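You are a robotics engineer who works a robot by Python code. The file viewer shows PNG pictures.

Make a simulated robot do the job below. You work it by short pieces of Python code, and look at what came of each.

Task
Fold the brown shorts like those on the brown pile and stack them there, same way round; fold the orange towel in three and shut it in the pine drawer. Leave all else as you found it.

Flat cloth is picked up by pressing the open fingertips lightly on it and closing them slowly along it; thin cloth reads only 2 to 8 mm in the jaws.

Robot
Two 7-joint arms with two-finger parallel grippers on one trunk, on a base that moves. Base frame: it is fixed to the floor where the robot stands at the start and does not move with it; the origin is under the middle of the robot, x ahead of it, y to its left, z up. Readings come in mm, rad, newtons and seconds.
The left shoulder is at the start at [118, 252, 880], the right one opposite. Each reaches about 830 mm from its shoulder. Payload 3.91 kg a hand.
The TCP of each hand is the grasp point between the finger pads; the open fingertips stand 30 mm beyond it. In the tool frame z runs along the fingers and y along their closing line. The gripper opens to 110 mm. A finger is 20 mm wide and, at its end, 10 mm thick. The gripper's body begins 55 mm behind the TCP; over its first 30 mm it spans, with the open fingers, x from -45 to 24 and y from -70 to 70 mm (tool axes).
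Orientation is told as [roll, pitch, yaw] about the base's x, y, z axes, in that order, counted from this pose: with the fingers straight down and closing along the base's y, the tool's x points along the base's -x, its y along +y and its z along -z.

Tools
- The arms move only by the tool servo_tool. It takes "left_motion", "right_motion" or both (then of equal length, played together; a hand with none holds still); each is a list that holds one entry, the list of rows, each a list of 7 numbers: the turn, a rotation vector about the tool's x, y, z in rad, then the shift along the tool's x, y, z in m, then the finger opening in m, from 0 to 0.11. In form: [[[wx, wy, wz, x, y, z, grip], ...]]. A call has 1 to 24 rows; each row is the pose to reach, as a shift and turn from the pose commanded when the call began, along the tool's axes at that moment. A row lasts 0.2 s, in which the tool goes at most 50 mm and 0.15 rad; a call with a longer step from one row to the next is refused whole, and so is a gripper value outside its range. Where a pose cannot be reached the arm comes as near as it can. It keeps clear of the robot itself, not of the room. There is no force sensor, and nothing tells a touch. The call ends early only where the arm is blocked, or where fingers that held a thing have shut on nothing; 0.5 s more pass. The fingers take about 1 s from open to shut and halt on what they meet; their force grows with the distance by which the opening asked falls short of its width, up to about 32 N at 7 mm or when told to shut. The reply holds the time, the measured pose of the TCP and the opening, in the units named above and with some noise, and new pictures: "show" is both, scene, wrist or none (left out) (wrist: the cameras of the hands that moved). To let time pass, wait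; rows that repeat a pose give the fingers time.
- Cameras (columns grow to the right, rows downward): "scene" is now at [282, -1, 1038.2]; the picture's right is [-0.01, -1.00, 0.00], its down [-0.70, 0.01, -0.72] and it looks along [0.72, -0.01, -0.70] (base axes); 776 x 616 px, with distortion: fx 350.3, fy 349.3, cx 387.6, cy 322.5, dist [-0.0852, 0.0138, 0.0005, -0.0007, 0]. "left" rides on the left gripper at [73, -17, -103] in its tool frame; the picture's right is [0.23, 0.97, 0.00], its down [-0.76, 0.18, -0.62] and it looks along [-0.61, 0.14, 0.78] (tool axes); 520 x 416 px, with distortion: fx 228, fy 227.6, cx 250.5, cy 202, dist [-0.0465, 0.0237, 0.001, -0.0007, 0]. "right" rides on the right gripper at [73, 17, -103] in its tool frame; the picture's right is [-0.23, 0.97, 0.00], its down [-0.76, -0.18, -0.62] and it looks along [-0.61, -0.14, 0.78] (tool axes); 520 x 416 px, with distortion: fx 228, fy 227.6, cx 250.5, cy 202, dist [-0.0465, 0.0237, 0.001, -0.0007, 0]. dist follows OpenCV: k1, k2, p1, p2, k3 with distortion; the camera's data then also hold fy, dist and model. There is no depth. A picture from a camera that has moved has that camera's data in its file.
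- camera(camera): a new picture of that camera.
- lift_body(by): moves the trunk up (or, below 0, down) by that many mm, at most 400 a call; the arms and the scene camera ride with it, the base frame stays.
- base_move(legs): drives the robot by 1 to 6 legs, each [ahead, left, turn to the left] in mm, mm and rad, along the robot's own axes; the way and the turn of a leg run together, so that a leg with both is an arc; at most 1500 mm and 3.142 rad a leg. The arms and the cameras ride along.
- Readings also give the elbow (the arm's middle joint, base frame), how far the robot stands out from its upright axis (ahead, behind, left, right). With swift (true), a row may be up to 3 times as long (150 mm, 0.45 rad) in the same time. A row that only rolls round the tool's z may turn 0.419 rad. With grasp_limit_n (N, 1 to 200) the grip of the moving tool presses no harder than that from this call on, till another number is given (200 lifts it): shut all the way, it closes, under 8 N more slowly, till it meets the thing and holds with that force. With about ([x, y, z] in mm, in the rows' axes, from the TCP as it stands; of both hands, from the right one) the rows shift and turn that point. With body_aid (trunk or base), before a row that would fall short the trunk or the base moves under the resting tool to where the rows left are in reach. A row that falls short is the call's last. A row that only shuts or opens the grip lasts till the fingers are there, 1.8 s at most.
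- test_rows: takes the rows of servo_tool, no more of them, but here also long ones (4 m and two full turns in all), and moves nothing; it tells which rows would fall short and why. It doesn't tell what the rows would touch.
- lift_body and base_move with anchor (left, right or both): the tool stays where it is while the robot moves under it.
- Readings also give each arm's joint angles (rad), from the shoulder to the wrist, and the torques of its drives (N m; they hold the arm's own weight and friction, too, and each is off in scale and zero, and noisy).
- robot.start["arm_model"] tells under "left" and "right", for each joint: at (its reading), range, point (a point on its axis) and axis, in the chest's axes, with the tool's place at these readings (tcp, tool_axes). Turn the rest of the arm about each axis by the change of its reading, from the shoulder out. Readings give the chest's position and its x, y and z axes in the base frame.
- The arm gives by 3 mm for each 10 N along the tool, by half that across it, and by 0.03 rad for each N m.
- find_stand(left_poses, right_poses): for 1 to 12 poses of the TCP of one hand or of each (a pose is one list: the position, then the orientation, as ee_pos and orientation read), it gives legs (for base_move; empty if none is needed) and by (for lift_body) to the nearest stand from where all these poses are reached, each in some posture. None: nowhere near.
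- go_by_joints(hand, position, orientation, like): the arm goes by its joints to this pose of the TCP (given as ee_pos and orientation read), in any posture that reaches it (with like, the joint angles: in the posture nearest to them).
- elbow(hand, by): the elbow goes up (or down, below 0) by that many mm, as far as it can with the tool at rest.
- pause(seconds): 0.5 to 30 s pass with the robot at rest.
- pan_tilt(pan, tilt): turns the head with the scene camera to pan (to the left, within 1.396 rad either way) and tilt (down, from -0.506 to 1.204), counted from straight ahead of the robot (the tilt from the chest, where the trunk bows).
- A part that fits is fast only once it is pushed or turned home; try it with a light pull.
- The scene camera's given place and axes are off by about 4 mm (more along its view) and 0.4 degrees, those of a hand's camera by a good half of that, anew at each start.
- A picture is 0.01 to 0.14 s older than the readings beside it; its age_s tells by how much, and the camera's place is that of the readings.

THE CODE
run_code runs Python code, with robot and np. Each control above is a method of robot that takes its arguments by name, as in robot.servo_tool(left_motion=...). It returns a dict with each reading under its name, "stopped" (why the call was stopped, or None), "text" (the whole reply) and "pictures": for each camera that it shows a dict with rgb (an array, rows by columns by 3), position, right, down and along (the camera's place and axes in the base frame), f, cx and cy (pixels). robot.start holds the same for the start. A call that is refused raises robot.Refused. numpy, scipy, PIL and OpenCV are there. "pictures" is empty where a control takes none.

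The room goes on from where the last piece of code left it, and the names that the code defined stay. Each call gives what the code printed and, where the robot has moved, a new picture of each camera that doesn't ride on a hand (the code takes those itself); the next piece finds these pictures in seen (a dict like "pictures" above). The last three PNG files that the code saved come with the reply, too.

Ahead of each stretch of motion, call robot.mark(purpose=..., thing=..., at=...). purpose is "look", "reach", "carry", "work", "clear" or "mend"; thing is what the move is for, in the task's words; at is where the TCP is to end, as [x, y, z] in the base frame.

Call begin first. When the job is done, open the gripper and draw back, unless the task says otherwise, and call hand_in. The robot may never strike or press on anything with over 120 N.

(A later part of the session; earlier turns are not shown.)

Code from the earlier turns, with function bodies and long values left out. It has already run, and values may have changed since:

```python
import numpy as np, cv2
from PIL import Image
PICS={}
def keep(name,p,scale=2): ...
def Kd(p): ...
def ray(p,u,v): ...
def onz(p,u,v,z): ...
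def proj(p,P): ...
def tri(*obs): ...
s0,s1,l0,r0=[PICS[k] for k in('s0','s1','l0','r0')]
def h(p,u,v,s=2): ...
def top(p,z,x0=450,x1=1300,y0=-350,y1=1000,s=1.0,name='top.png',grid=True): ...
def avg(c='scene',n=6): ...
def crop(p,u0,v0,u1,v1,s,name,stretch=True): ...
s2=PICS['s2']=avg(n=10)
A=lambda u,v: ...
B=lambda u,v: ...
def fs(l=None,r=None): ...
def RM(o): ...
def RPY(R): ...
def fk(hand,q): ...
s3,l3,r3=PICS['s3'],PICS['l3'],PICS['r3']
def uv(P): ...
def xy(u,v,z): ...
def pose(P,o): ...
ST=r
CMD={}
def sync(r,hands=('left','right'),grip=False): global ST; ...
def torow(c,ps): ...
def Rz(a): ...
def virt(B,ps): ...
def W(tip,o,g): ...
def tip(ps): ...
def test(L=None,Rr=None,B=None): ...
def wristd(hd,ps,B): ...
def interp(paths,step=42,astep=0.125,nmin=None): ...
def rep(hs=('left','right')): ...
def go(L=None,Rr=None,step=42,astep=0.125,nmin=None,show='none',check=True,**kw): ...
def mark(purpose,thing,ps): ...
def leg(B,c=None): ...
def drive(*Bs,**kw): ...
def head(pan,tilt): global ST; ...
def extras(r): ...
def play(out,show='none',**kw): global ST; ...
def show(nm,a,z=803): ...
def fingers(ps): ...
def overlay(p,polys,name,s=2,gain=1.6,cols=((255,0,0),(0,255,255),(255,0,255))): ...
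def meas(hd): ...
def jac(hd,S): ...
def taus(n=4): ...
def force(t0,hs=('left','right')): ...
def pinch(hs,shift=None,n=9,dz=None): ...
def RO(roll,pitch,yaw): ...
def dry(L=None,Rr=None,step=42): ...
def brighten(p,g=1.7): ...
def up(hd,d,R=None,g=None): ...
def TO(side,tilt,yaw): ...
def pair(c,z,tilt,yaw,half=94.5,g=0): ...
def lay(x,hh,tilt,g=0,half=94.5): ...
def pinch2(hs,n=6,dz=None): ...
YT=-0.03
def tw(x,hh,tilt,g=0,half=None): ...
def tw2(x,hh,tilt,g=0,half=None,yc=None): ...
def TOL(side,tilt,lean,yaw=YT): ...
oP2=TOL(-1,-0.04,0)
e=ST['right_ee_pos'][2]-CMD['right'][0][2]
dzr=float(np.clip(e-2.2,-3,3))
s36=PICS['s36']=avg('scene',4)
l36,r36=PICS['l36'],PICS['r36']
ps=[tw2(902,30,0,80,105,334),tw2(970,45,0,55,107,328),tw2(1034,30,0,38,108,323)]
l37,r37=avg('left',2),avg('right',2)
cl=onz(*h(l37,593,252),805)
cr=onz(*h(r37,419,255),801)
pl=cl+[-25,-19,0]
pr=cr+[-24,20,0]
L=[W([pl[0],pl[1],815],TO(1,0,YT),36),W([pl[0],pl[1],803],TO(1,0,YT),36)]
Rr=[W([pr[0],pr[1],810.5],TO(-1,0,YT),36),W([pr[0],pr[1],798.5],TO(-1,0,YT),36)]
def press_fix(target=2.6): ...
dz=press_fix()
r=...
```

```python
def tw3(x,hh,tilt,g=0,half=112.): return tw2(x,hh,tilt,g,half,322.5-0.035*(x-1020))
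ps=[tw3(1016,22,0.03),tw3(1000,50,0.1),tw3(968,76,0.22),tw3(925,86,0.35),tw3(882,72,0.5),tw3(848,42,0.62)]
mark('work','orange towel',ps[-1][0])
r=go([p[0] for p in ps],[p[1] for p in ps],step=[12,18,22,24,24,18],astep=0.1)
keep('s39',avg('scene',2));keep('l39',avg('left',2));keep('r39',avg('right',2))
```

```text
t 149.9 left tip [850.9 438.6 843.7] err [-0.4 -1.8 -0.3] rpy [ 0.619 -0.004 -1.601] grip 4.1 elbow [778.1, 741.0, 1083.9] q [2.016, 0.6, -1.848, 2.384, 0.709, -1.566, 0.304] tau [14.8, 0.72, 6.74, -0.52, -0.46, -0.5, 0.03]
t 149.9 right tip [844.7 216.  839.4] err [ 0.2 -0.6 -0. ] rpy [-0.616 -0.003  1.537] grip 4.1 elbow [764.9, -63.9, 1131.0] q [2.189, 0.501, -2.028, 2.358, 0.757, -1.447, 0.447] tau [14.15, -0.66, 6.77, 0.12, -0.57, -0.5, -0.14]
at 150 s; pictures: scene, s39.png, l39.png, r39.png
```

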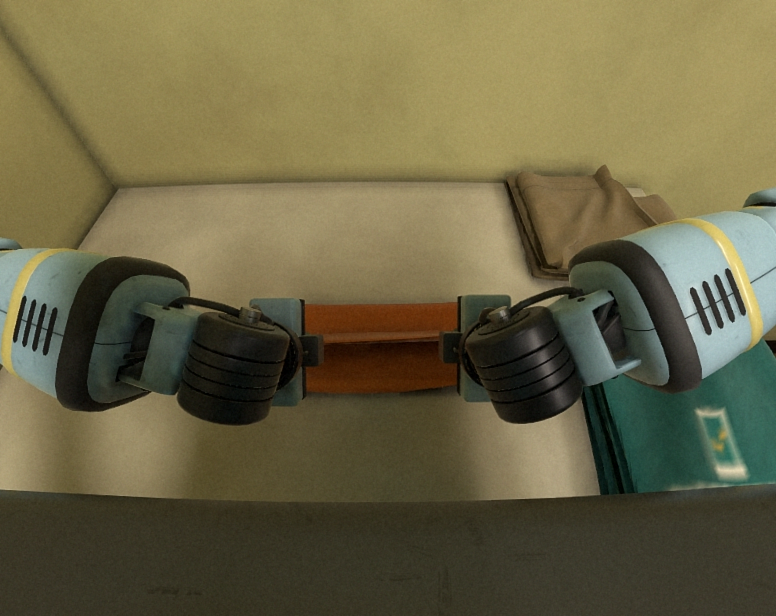

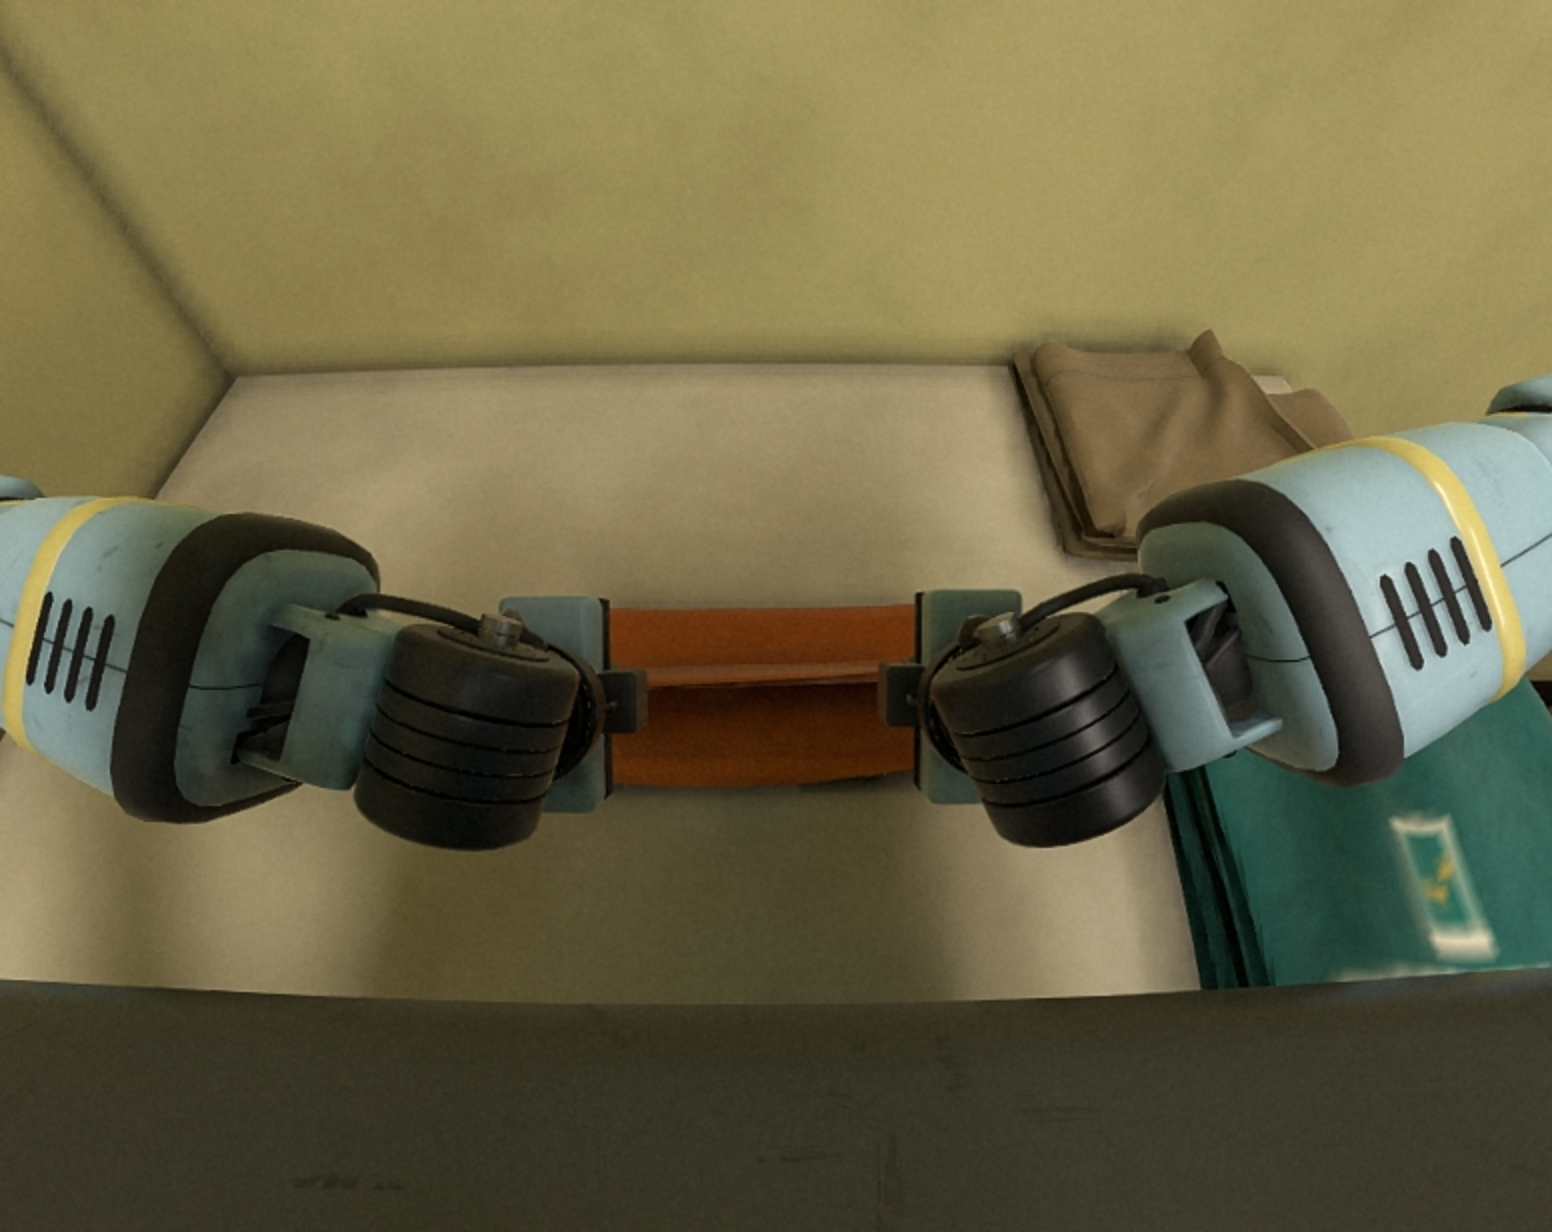

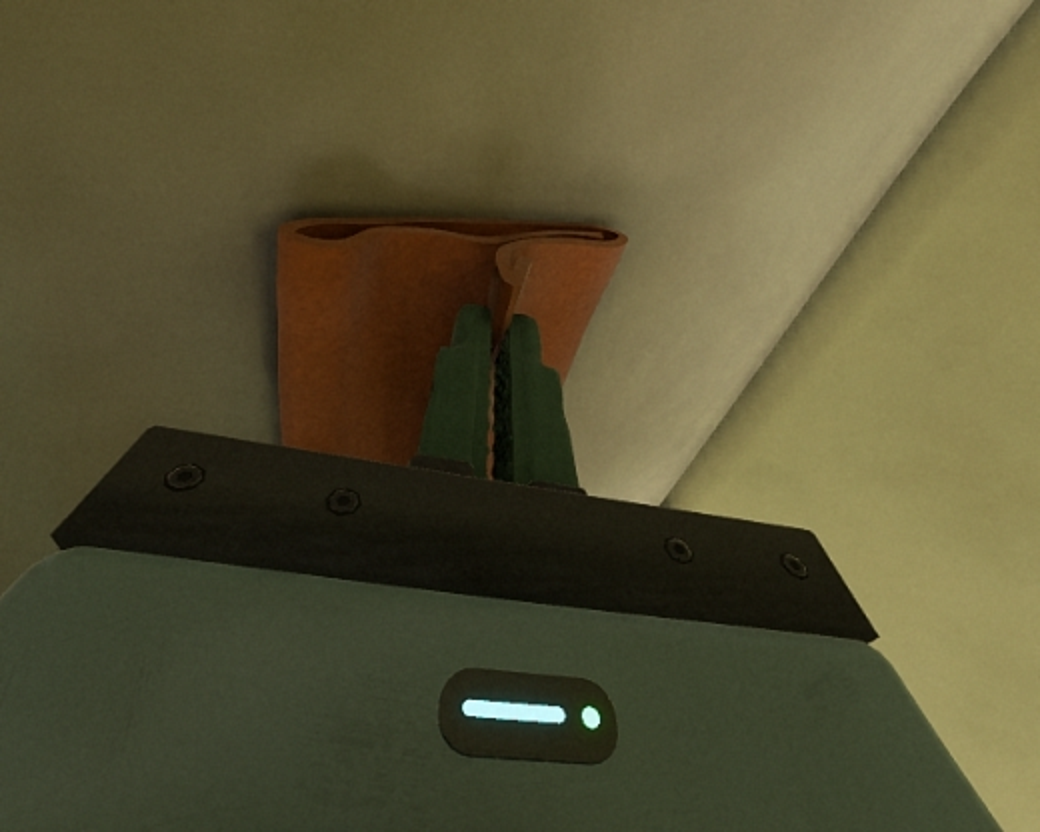

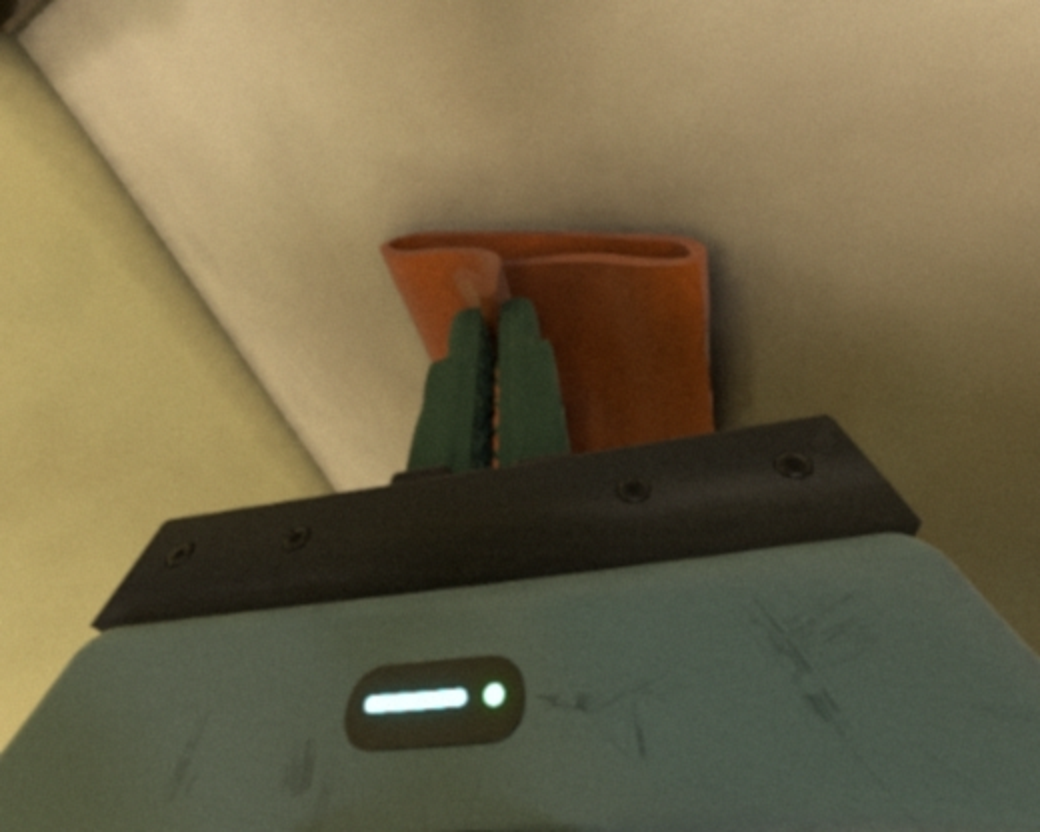

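```python
ps=[tw3(843,43,0.62,28),tw3(835,48,0.6,52),tw3(808,70,0.45,60),tw3(800,125,0.2,70,150)]
mark('clear','orange towel',ps[-1][0])
r=go([p[0] for p in ps],[p[1] for p in ps],step=[3,5,16,30],astep=0.1)
keep('s40',avg('scene',3));keep('l40',avg('left',2));keep('r40',avg('right',2))
```

```text
t 152.3 left tip [803.9 478.9 927.2] err [-0.6 -1.3  0.2] rpy [ 0.202  0.002 -1.604] grip 70.3 elbow [746.1, 788.2, 1141.1] q [2.182, 0.773, -1.576, 2.365, 1.473, -1.571, 0.023] tau [13.57, -1.35, 6.76, -2.27, -0.27, -0.24, 0.05]
t 152.3 right tip [795.4 180.  922.2] err [-0.1 -0.4 -0.3] rpy [-0.201 -0.007  1.541] grip 70.3 elbow [717.8, -123.1, 1188.0] q [2.379, 0.717, -1.803, 2.349, 1.513, -1.393, 0.054] tau [12.7, -1.71, 6.78, -2.02, -0.41, -0.2, -0.06]
at 152 s; pictures: scene, s40.png, l40.png, r40.png
```

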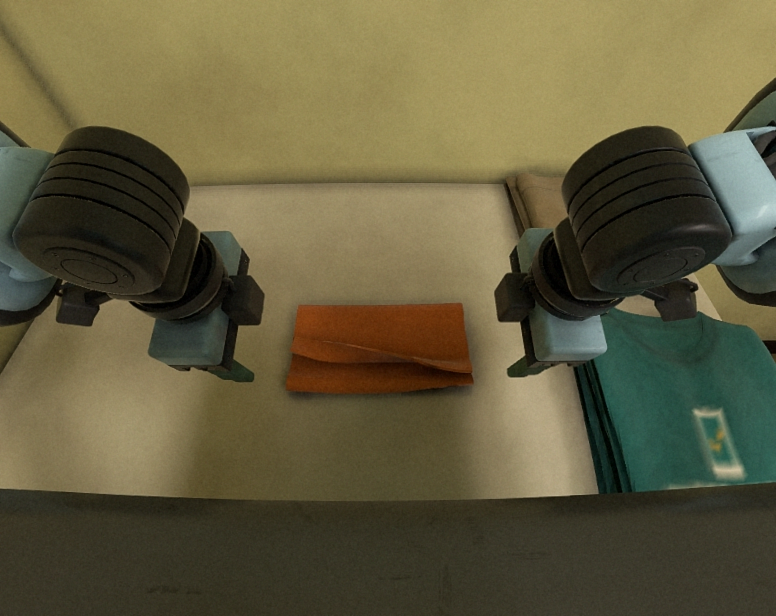

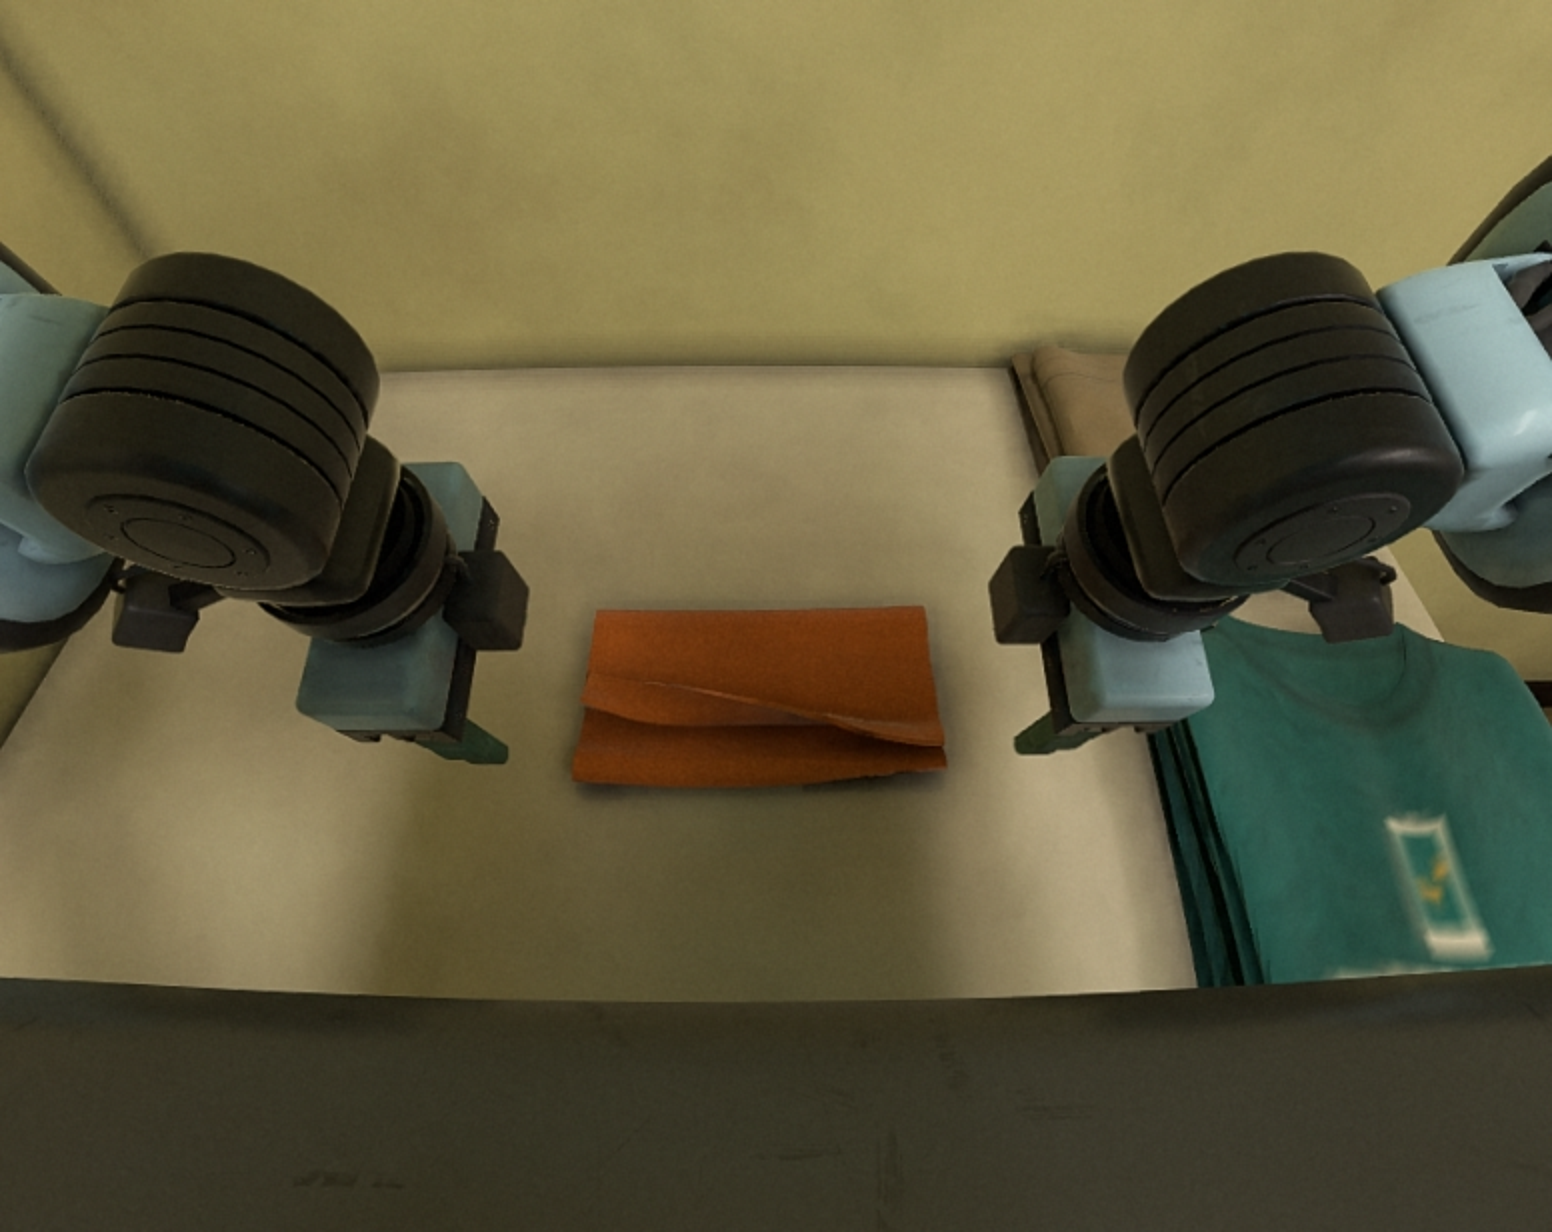

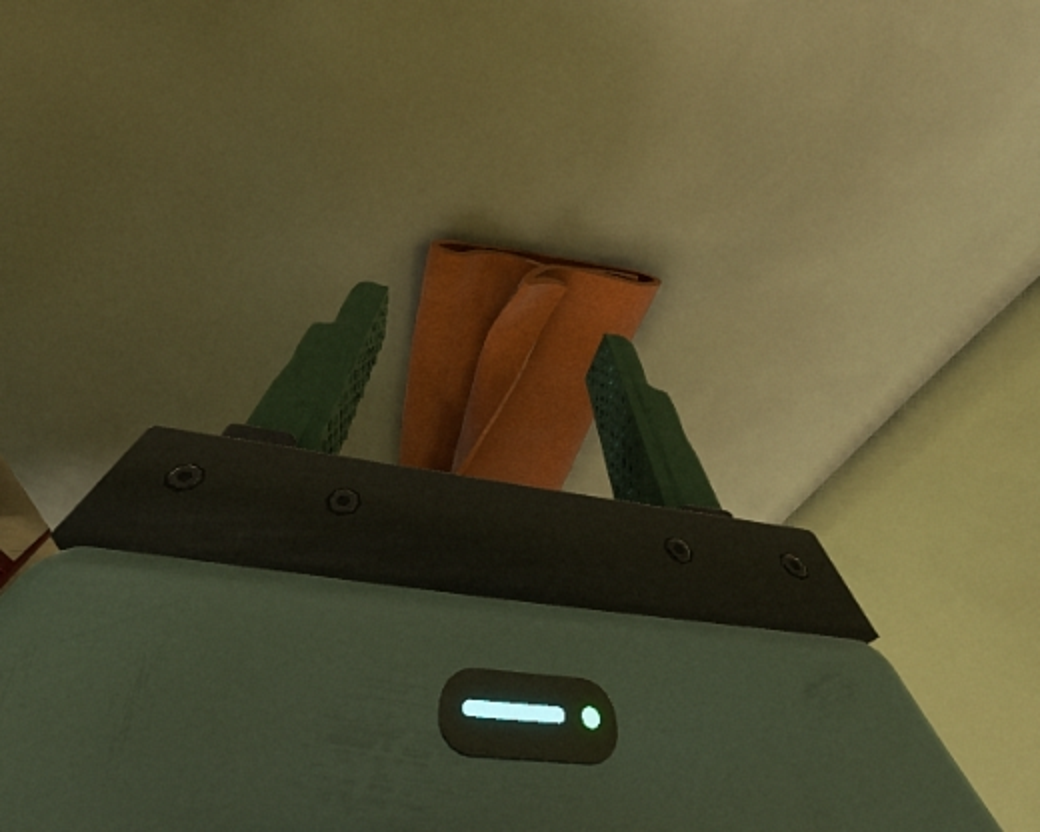

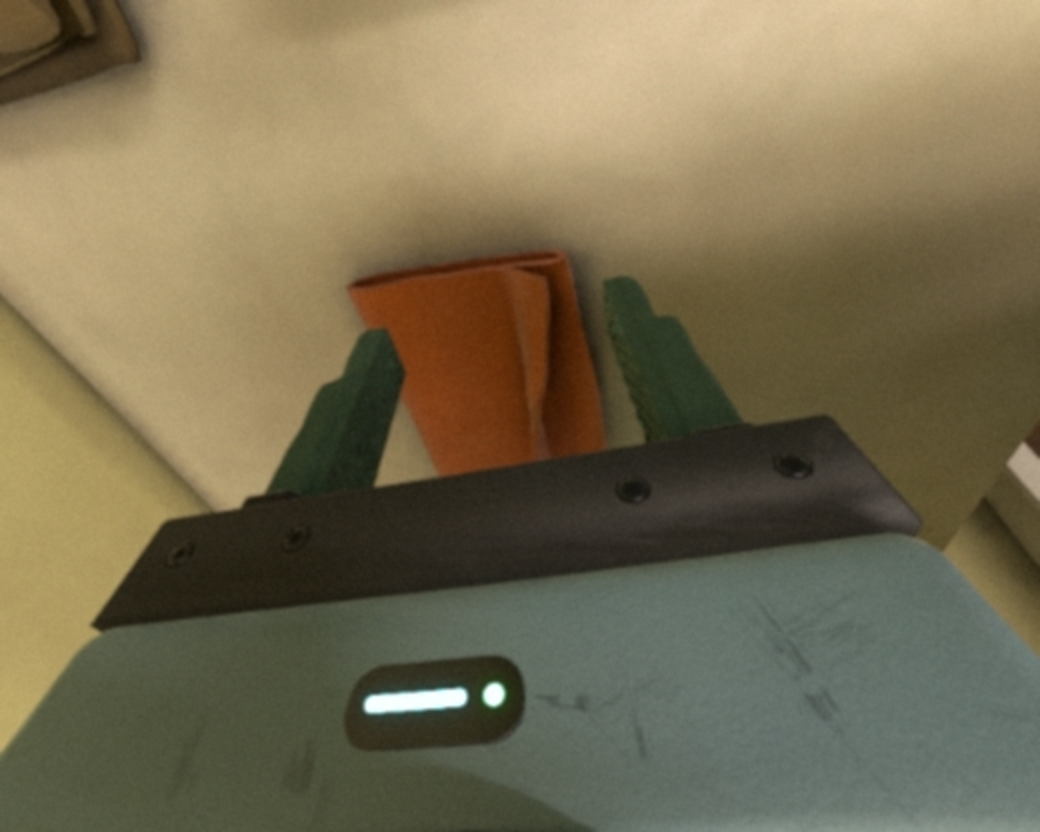

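```python
s40=PICS['s40']=avg('scene',8);l40,r40=PICS['l40'],PICS['r40']
top(brighten(s40,1.3),818,x0=730,x1=980,y0=160,y1=510,s=3.5,name='top.png')
crop(s40,275,290,485,410,7,'a.png')
for nm,a,z in[('L hairpin',h(l40,523,283),817),('L flap corner',h(l40,567,283),820),('L mid hairpin',h(l40,478,370),817),('L mid edge',h(l40,520,375),830),('L fold1',h(l40,431,243),809),('L fold2',h(l40,661,281),809),('R corner',h(r40,548,278),822),('R fold1',h(r40,566,252),805),('R fold2',h(r40,348,289),805)]: print(nm,onz(*a,z))
print(tri(h(s40,944,745),h(r40,548,278)),tri(h(s40,588,673),h(l40,567,283)))
```

```text
L hairpin [845.721 447.726 817.   ]
L flap corner [871.177 451.915 820.   ]
L mid hairpin [829.608 384.392 817.   ]
L mid edge [853.832 391.223 830.   ]
L fold1 [791.723 461.869 809.   ]
L fold2 [939.443 455.586 809.   ]
R corner [796.972 208.107 822.   ]
R fold1 [787.724 202.313 805.   ]
R fold2 [928.791 200.832 805.   ]
(array([796.384, 206.28 , 826.44 ]), [0.3, 0.3]) (array([863.127, 457.886, 831.757]), [2.4, 2.4])
at 152 s; pictures: top.png, a.png
```

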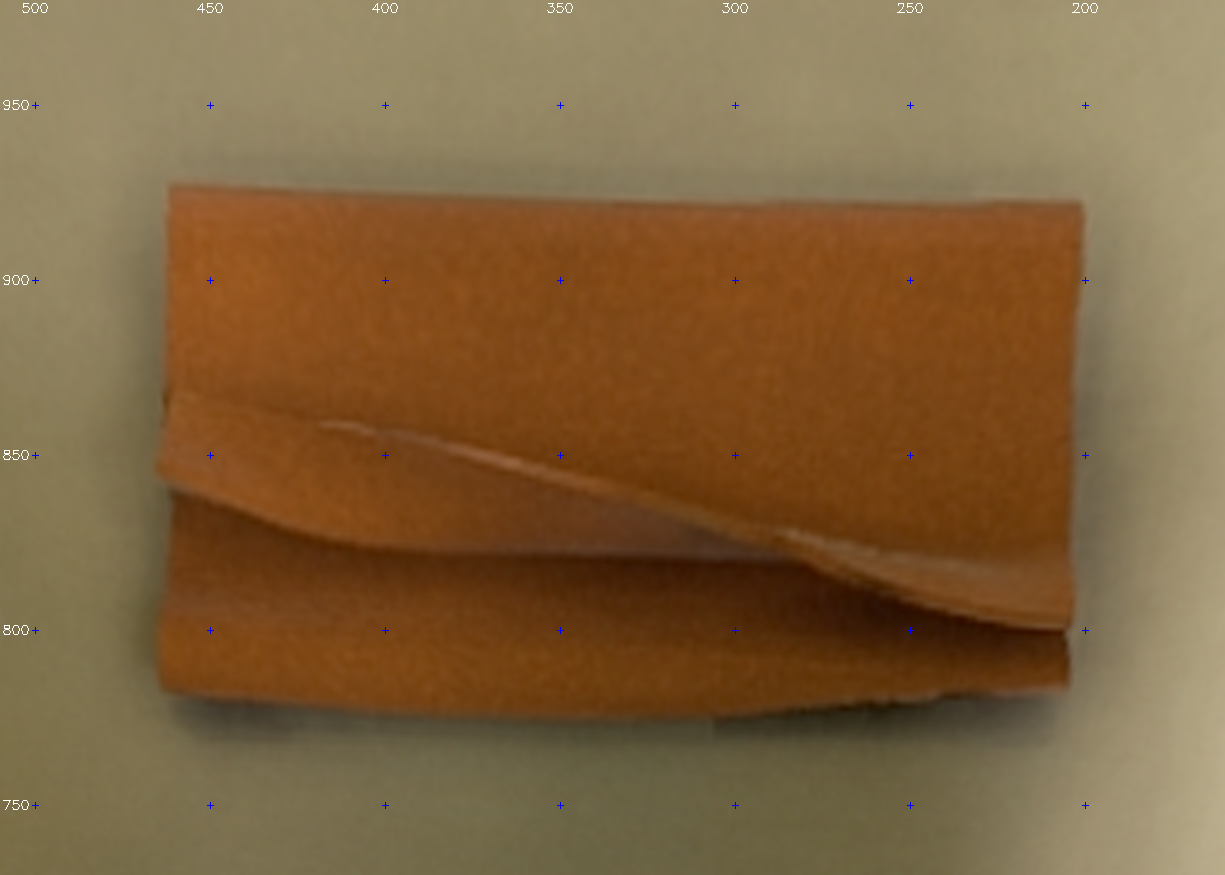

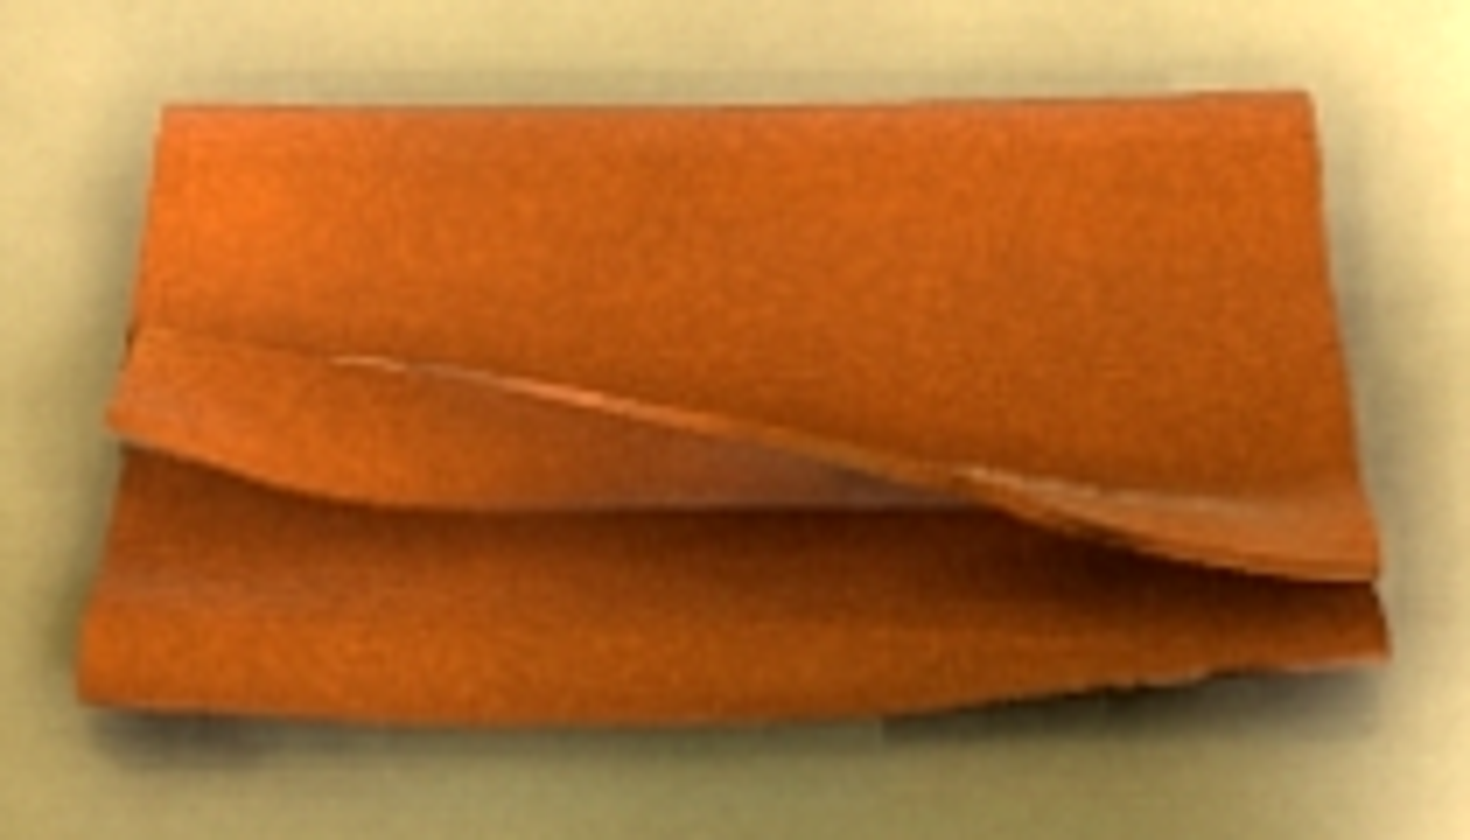

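```python
oQ=TOL(1,0,0.25);oV=TO(-1,0,YT)
L=[W([850,400,885],TOL(1,0.08,0.18),20),W([866,343,850],oQ,0),W([866,341,821],oQ,0)]
Rr=[W([838,210,880],TO(-1,0.08,YT),60),W([850,222,835],oV,60),W([850,223,805],oV,60)]
mark('mend','orange towel',L[-1])
r=go(L,Rr,step=[38,26,11])
e=ST['right_ee_pos'][2]-CMD['right'][0][2]
if r and 0.5<e<8:
    L=[W([842,348,821],oQ,0),W([824,378,821.5],oQ,0),W([818,425,822],oQ,0),W([817,478,823],oQ,0),W([825,480,860],TOL(1,0,0.12),40)]
    mark('mend','orange towel',L[-2])
    r=go(L,None,step=[9,11,14,15,18])
s41=PICS['s41']=avg('scene',4);crop(s41,275,290,485,410,7,'a.png');keep('l41',avg('left',2));keep('r41',avg('right',2))
```

```text
t 154.9 left tip [865.8 340.6 821.3] err [-0.4 -0.5  0.3] rpy [ 0.007 -0.246 -1.599] grip 0.0 elbow [794.0, 693.1, 1060.9] q [1.915, 0.449, -1.614, 1.836, 1.438, -1.255, -0.175] tau [17.83, 0.06, 8.33, -0.21, 0.09, 0.03, -0.02]
t 154.9 right tip [850.2 222.2 807.9] err [ 0.3 -0.7  2.9] rpy [0.002 0.002 1.541] grip 59.2 elbow [767.2, -60.1, 1118.0] q [2.124, 0.494, -1.89, 1.909, 1.515, -1.279, -0.157] tau [13.38, -1.13, 5.54, -0.75, -0.26, 0.3, -0.11]
t 158.6 left tip [824.1 479.7 860.7] err [-1.  -0.4  0.7] rpy [ 0.003 -0.117 -1.6  ] grip 40.0 elbow [738.0, 801.1, 1099.1] q [2.026, 0.82, -1.628, 2.166, 1.513, -1.396, -0.22] tau [15.3, 0.03, 7.47, -0.92, -0.12, -0.22, -0.04]
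at 159 s; pictures: scene, a.png, l41.png, r41.png
```

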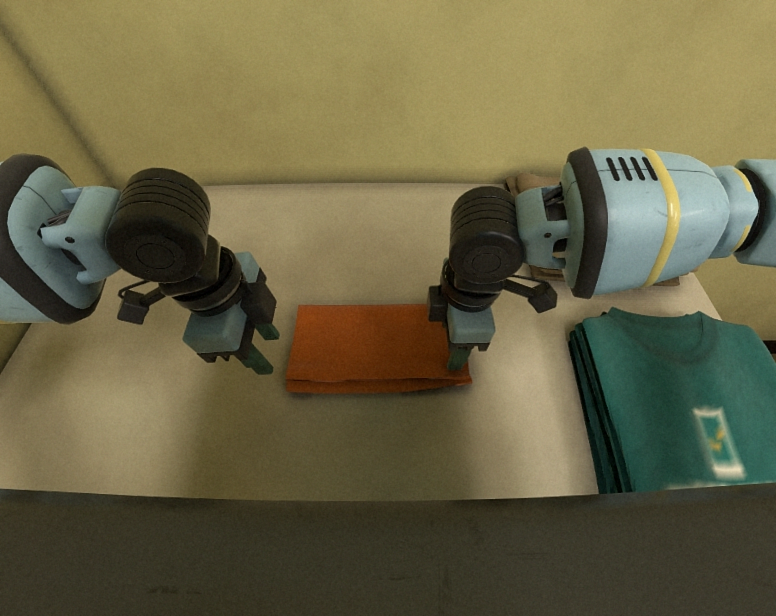

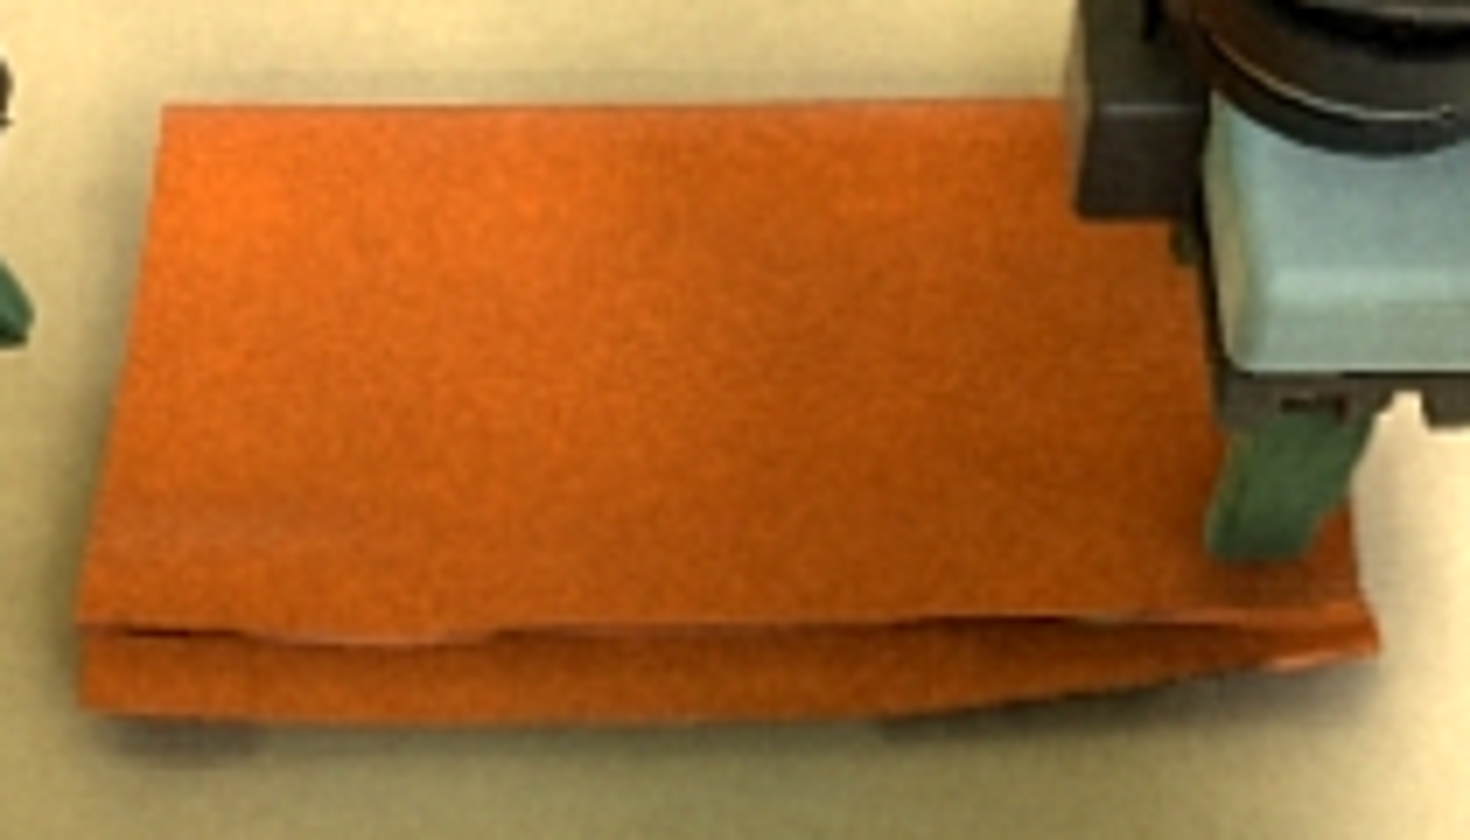

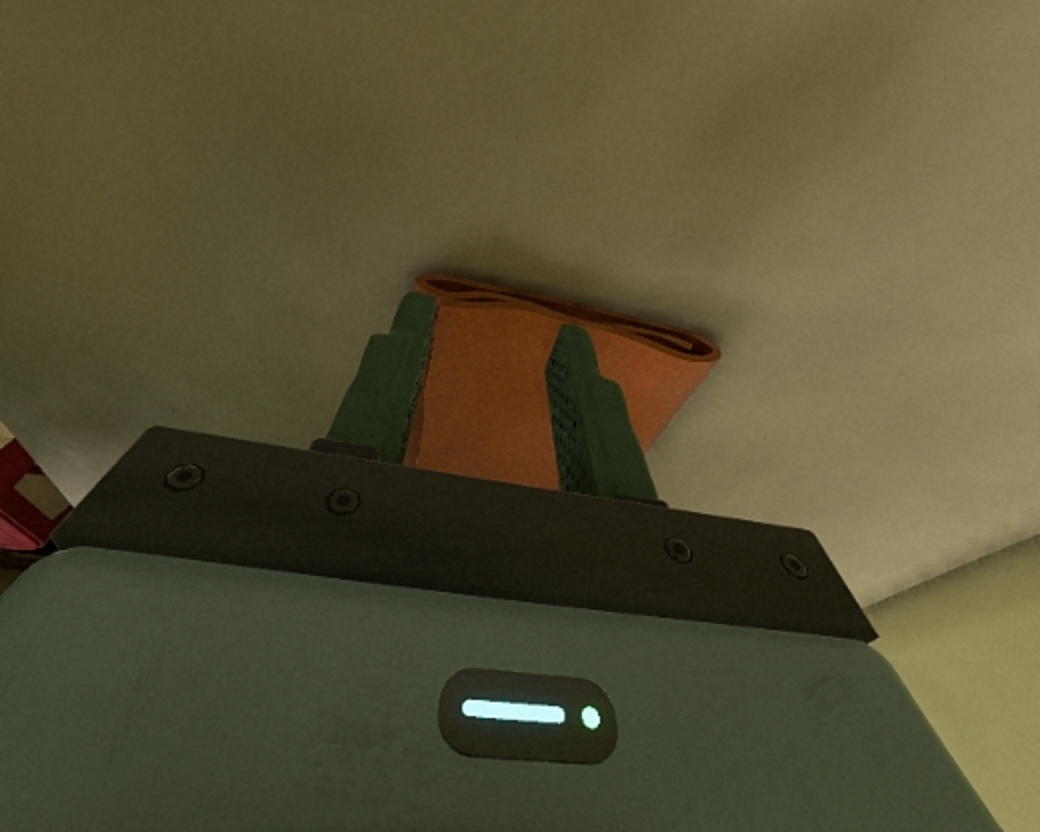

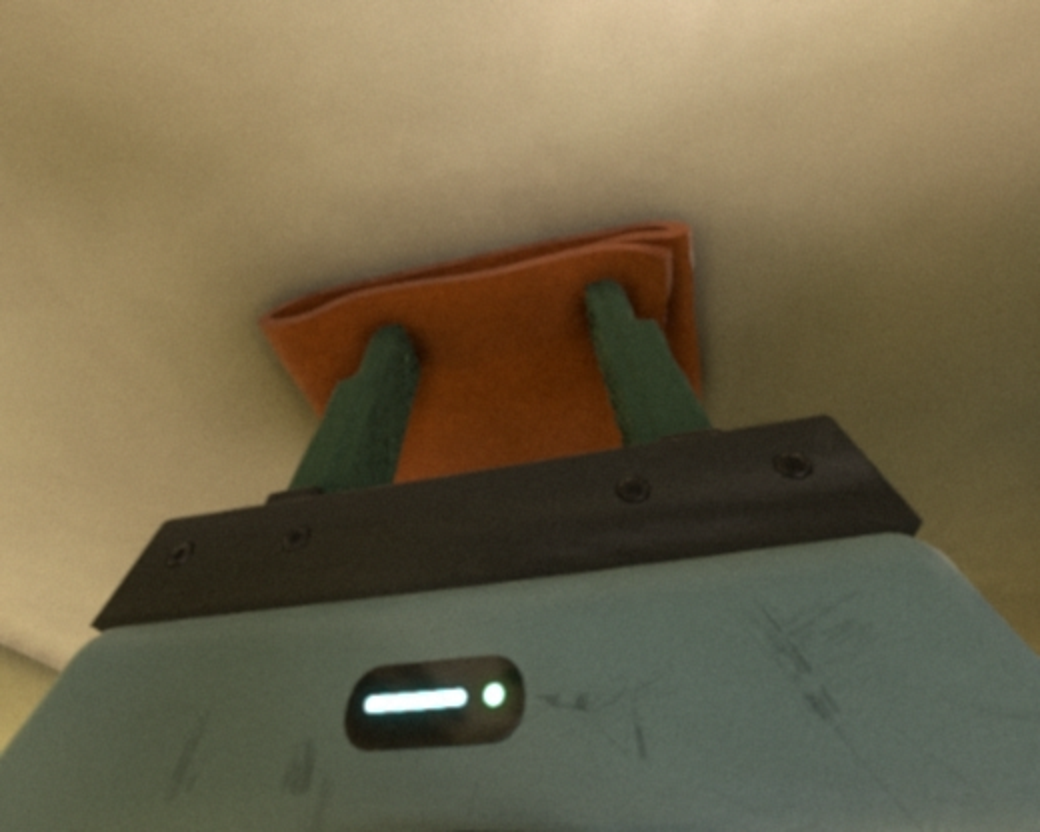

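```python
ims=[crop(s0,325,345,475,430,6,'x.png'),crop(s2,400,420,500,480,9,'x.png'),crop(l3,85,0,185,40,9,'x.png'),crop(r3,290,0,390,40,9,'x.png')]
M=Image.new('RGB',(1800,920));M.paste(ims[0],(0,0));M.paste(ims[1],(900,0));M.paste(ims[2],(0,550));M.paste(ims[3],(900,550));M.save('a.png')
import os;os.remove('x.png')
```

```text
at 159 s; pictures: a.png
```

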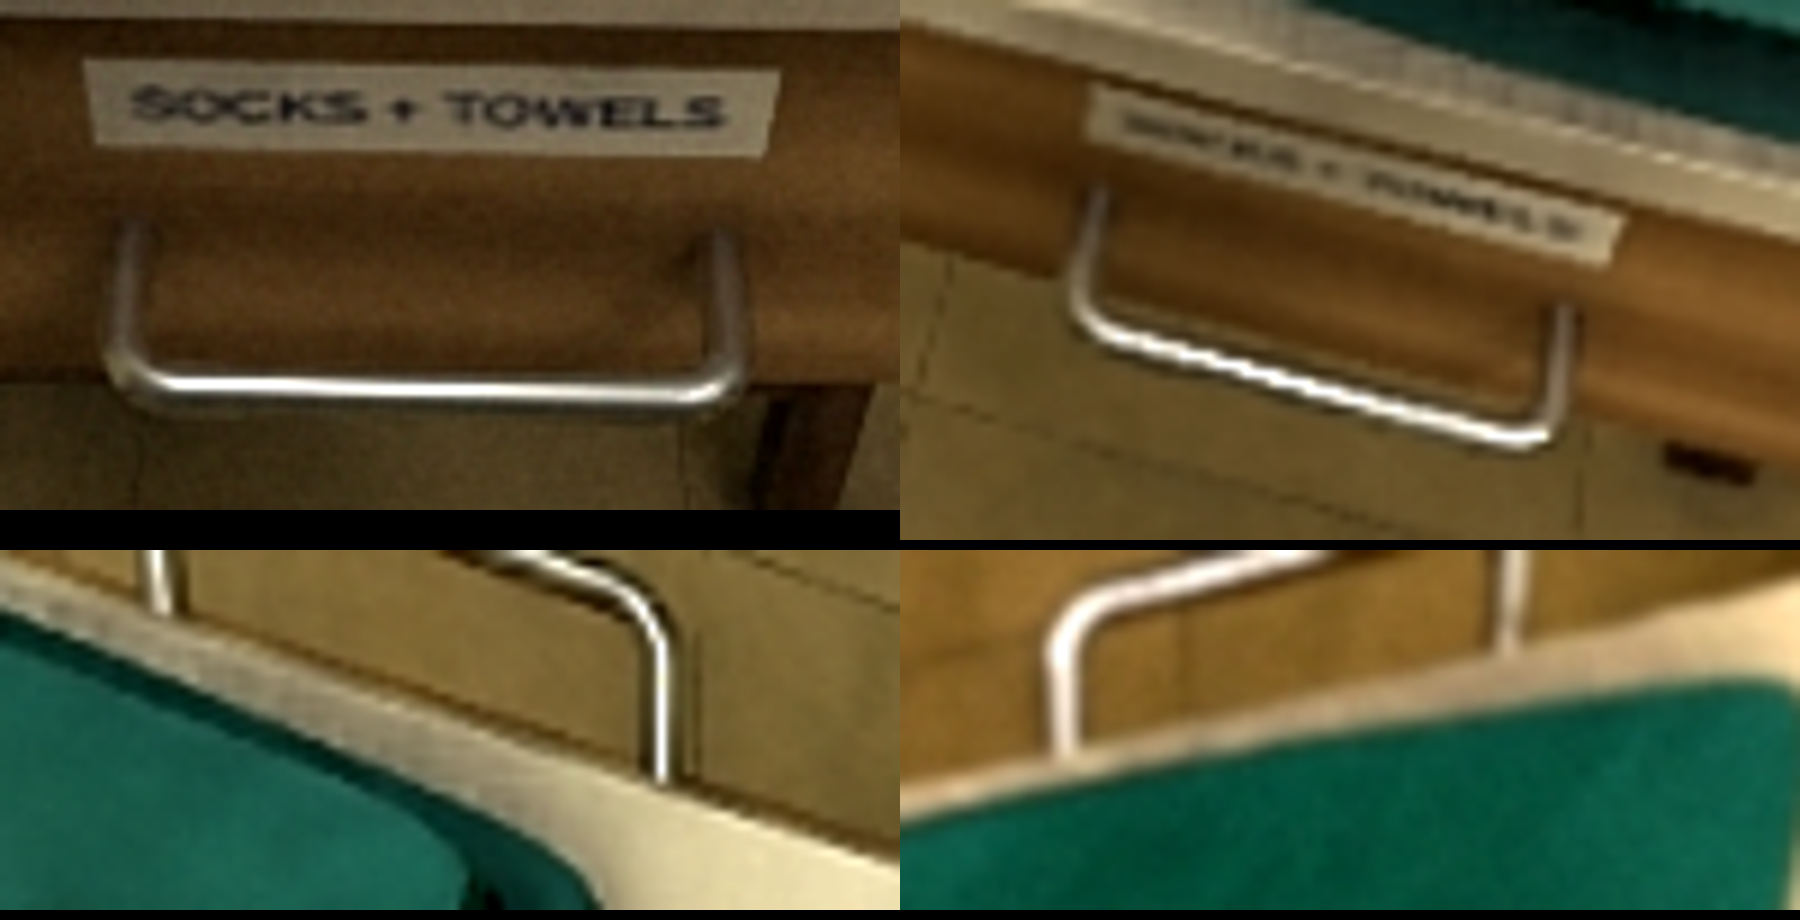

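```python
import inspect
print({k:v for k,v in ST.items() if k not in ('pictures','text')})
p=avg('scene',3); keep('now',p)
```

```text
{'stopped': None, 'time_s': 158.6, 'left_ee_pos': [824.1, 483.2, 890.5], 'left_orientation': [0.003, -0.117, -1.6], 'left_grip_width': 40.0, 'left_joint angles': [2.026, 0.82, -1.628, 2.166, 1.513, -1.396, -0.22], 'left_joint torques': [15.3, 0.03, 7.47, -0.92, -0.12, -0.22, -0.04], 'left_elbow': [738.0, 801.1, 1099.1], 'right_ee_pos': [850.3, 222.3, 837.9], 'right_orientation': [0.002, 0.002, 1.541], 'right_grip_width': 59.2, 'right_joint angles': [2.122, 0.492, -1.892, 1.909, 1.515, -1.278, -0.157], 'right_joint torques': [13.34, -0.64, 5.71, -0.55, -0.23, 0.34, -0.11], 'right_elbow': [767.2, -60.0, 1119.1], "left joints allow a turn about the tool's z of": [2.793, -3.142], 'trunk travel left (down, up)': [-377.0, 137.0], 'robot x, y, heading': [403.9, 334.9, -0.03], 'stands out': [500.0, 300.0, 540.0, 450.0], 'chest position': [455.3, 335.0, 1122.5], 'chest axes': [[0.8762, -0.0292, -0.4811], [0.0333, 0.9994, 0.0], [0.4808, -0.016, 0.8767]], 'head pan, tilt': [-0.002, 1.0]}
at 159 s; pictures: now.png
```

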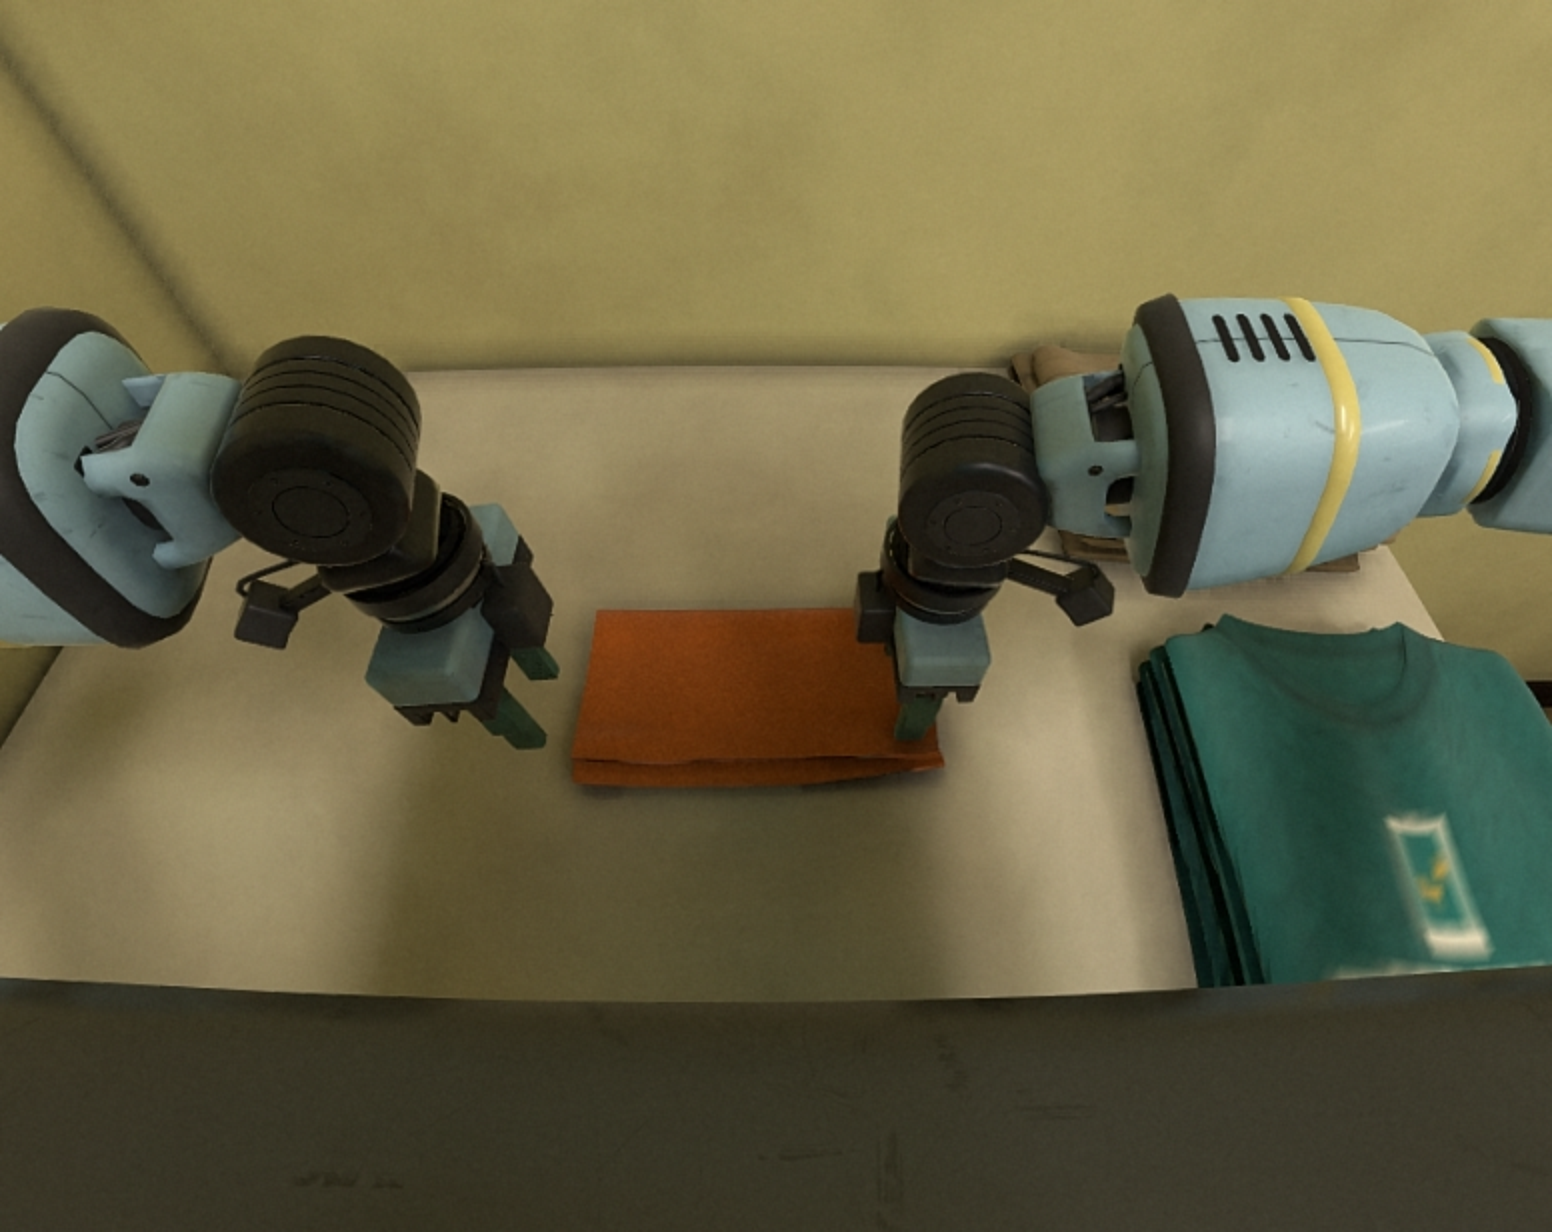

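```python
for nm,p in (('s0',s0),('s1',s1),('s2',s2),('s3',s3),('l3',l3),('r3',r3)): print(nm,p['position'],p['along'])
print('left bend',tri((s0,347.5,409),(s2,421,455.5),(l3,156.5,6)), tri((s0,347.5,409),(s2,421,455.5)))
print('right bend',tri((s0,445.5,409.7),(s2,471,468),(r3,309.5,7)),tri((s0,445.5,409.7),(s2,471,468)))
print('left root',tri((s0,347,382.5),(s2,422,441)))
print('right root',tri((s0,445,383.5),(s2,473.5,454)))
keep('s0',s0);keep('s2',s2);keep('s3',s3)
```

```text
s0 [ 282.    -1.  1038.2] [ 0.719 -0.008 -0.695]
s1 [ 271.5   49.6 1048.3] [ 0.656  0.45  -0.606]
s2 [ 143.7   20.7 1404.2] [ 0.708  0.181 -0.683]
s3 [ 119.    -0.1 1372.3] [ 0.363 -0.    -0.932]
l3 [ 478.2  234.4 1320.1] [ 0.611  0.146 -0.778]
r3 [ 490.8 -205.4 1370.1] [ 0.602 -0.138 -0.787]
left bend (array([494.904,  38.863, 696.76 ]), [2.7, 2.6, 1.1]) (array([477.446,  36.899, 727.094]), [1.2, 1.2])
right bend (array([485.35 , -66.506, 709.076]), [0.6, 1.6, 0.9]) (array([485.886, -67.129, 707.57 ]), [1.1, 1.1])
left root (array([510.75 ,  40.32 , 726.337]), [0.4, 0.4])
right root (array([508.586, -67.325, 724.651]), [1.0, 1.0])
at 159 s; pictures: s0.png, s2.png, s3.png
```

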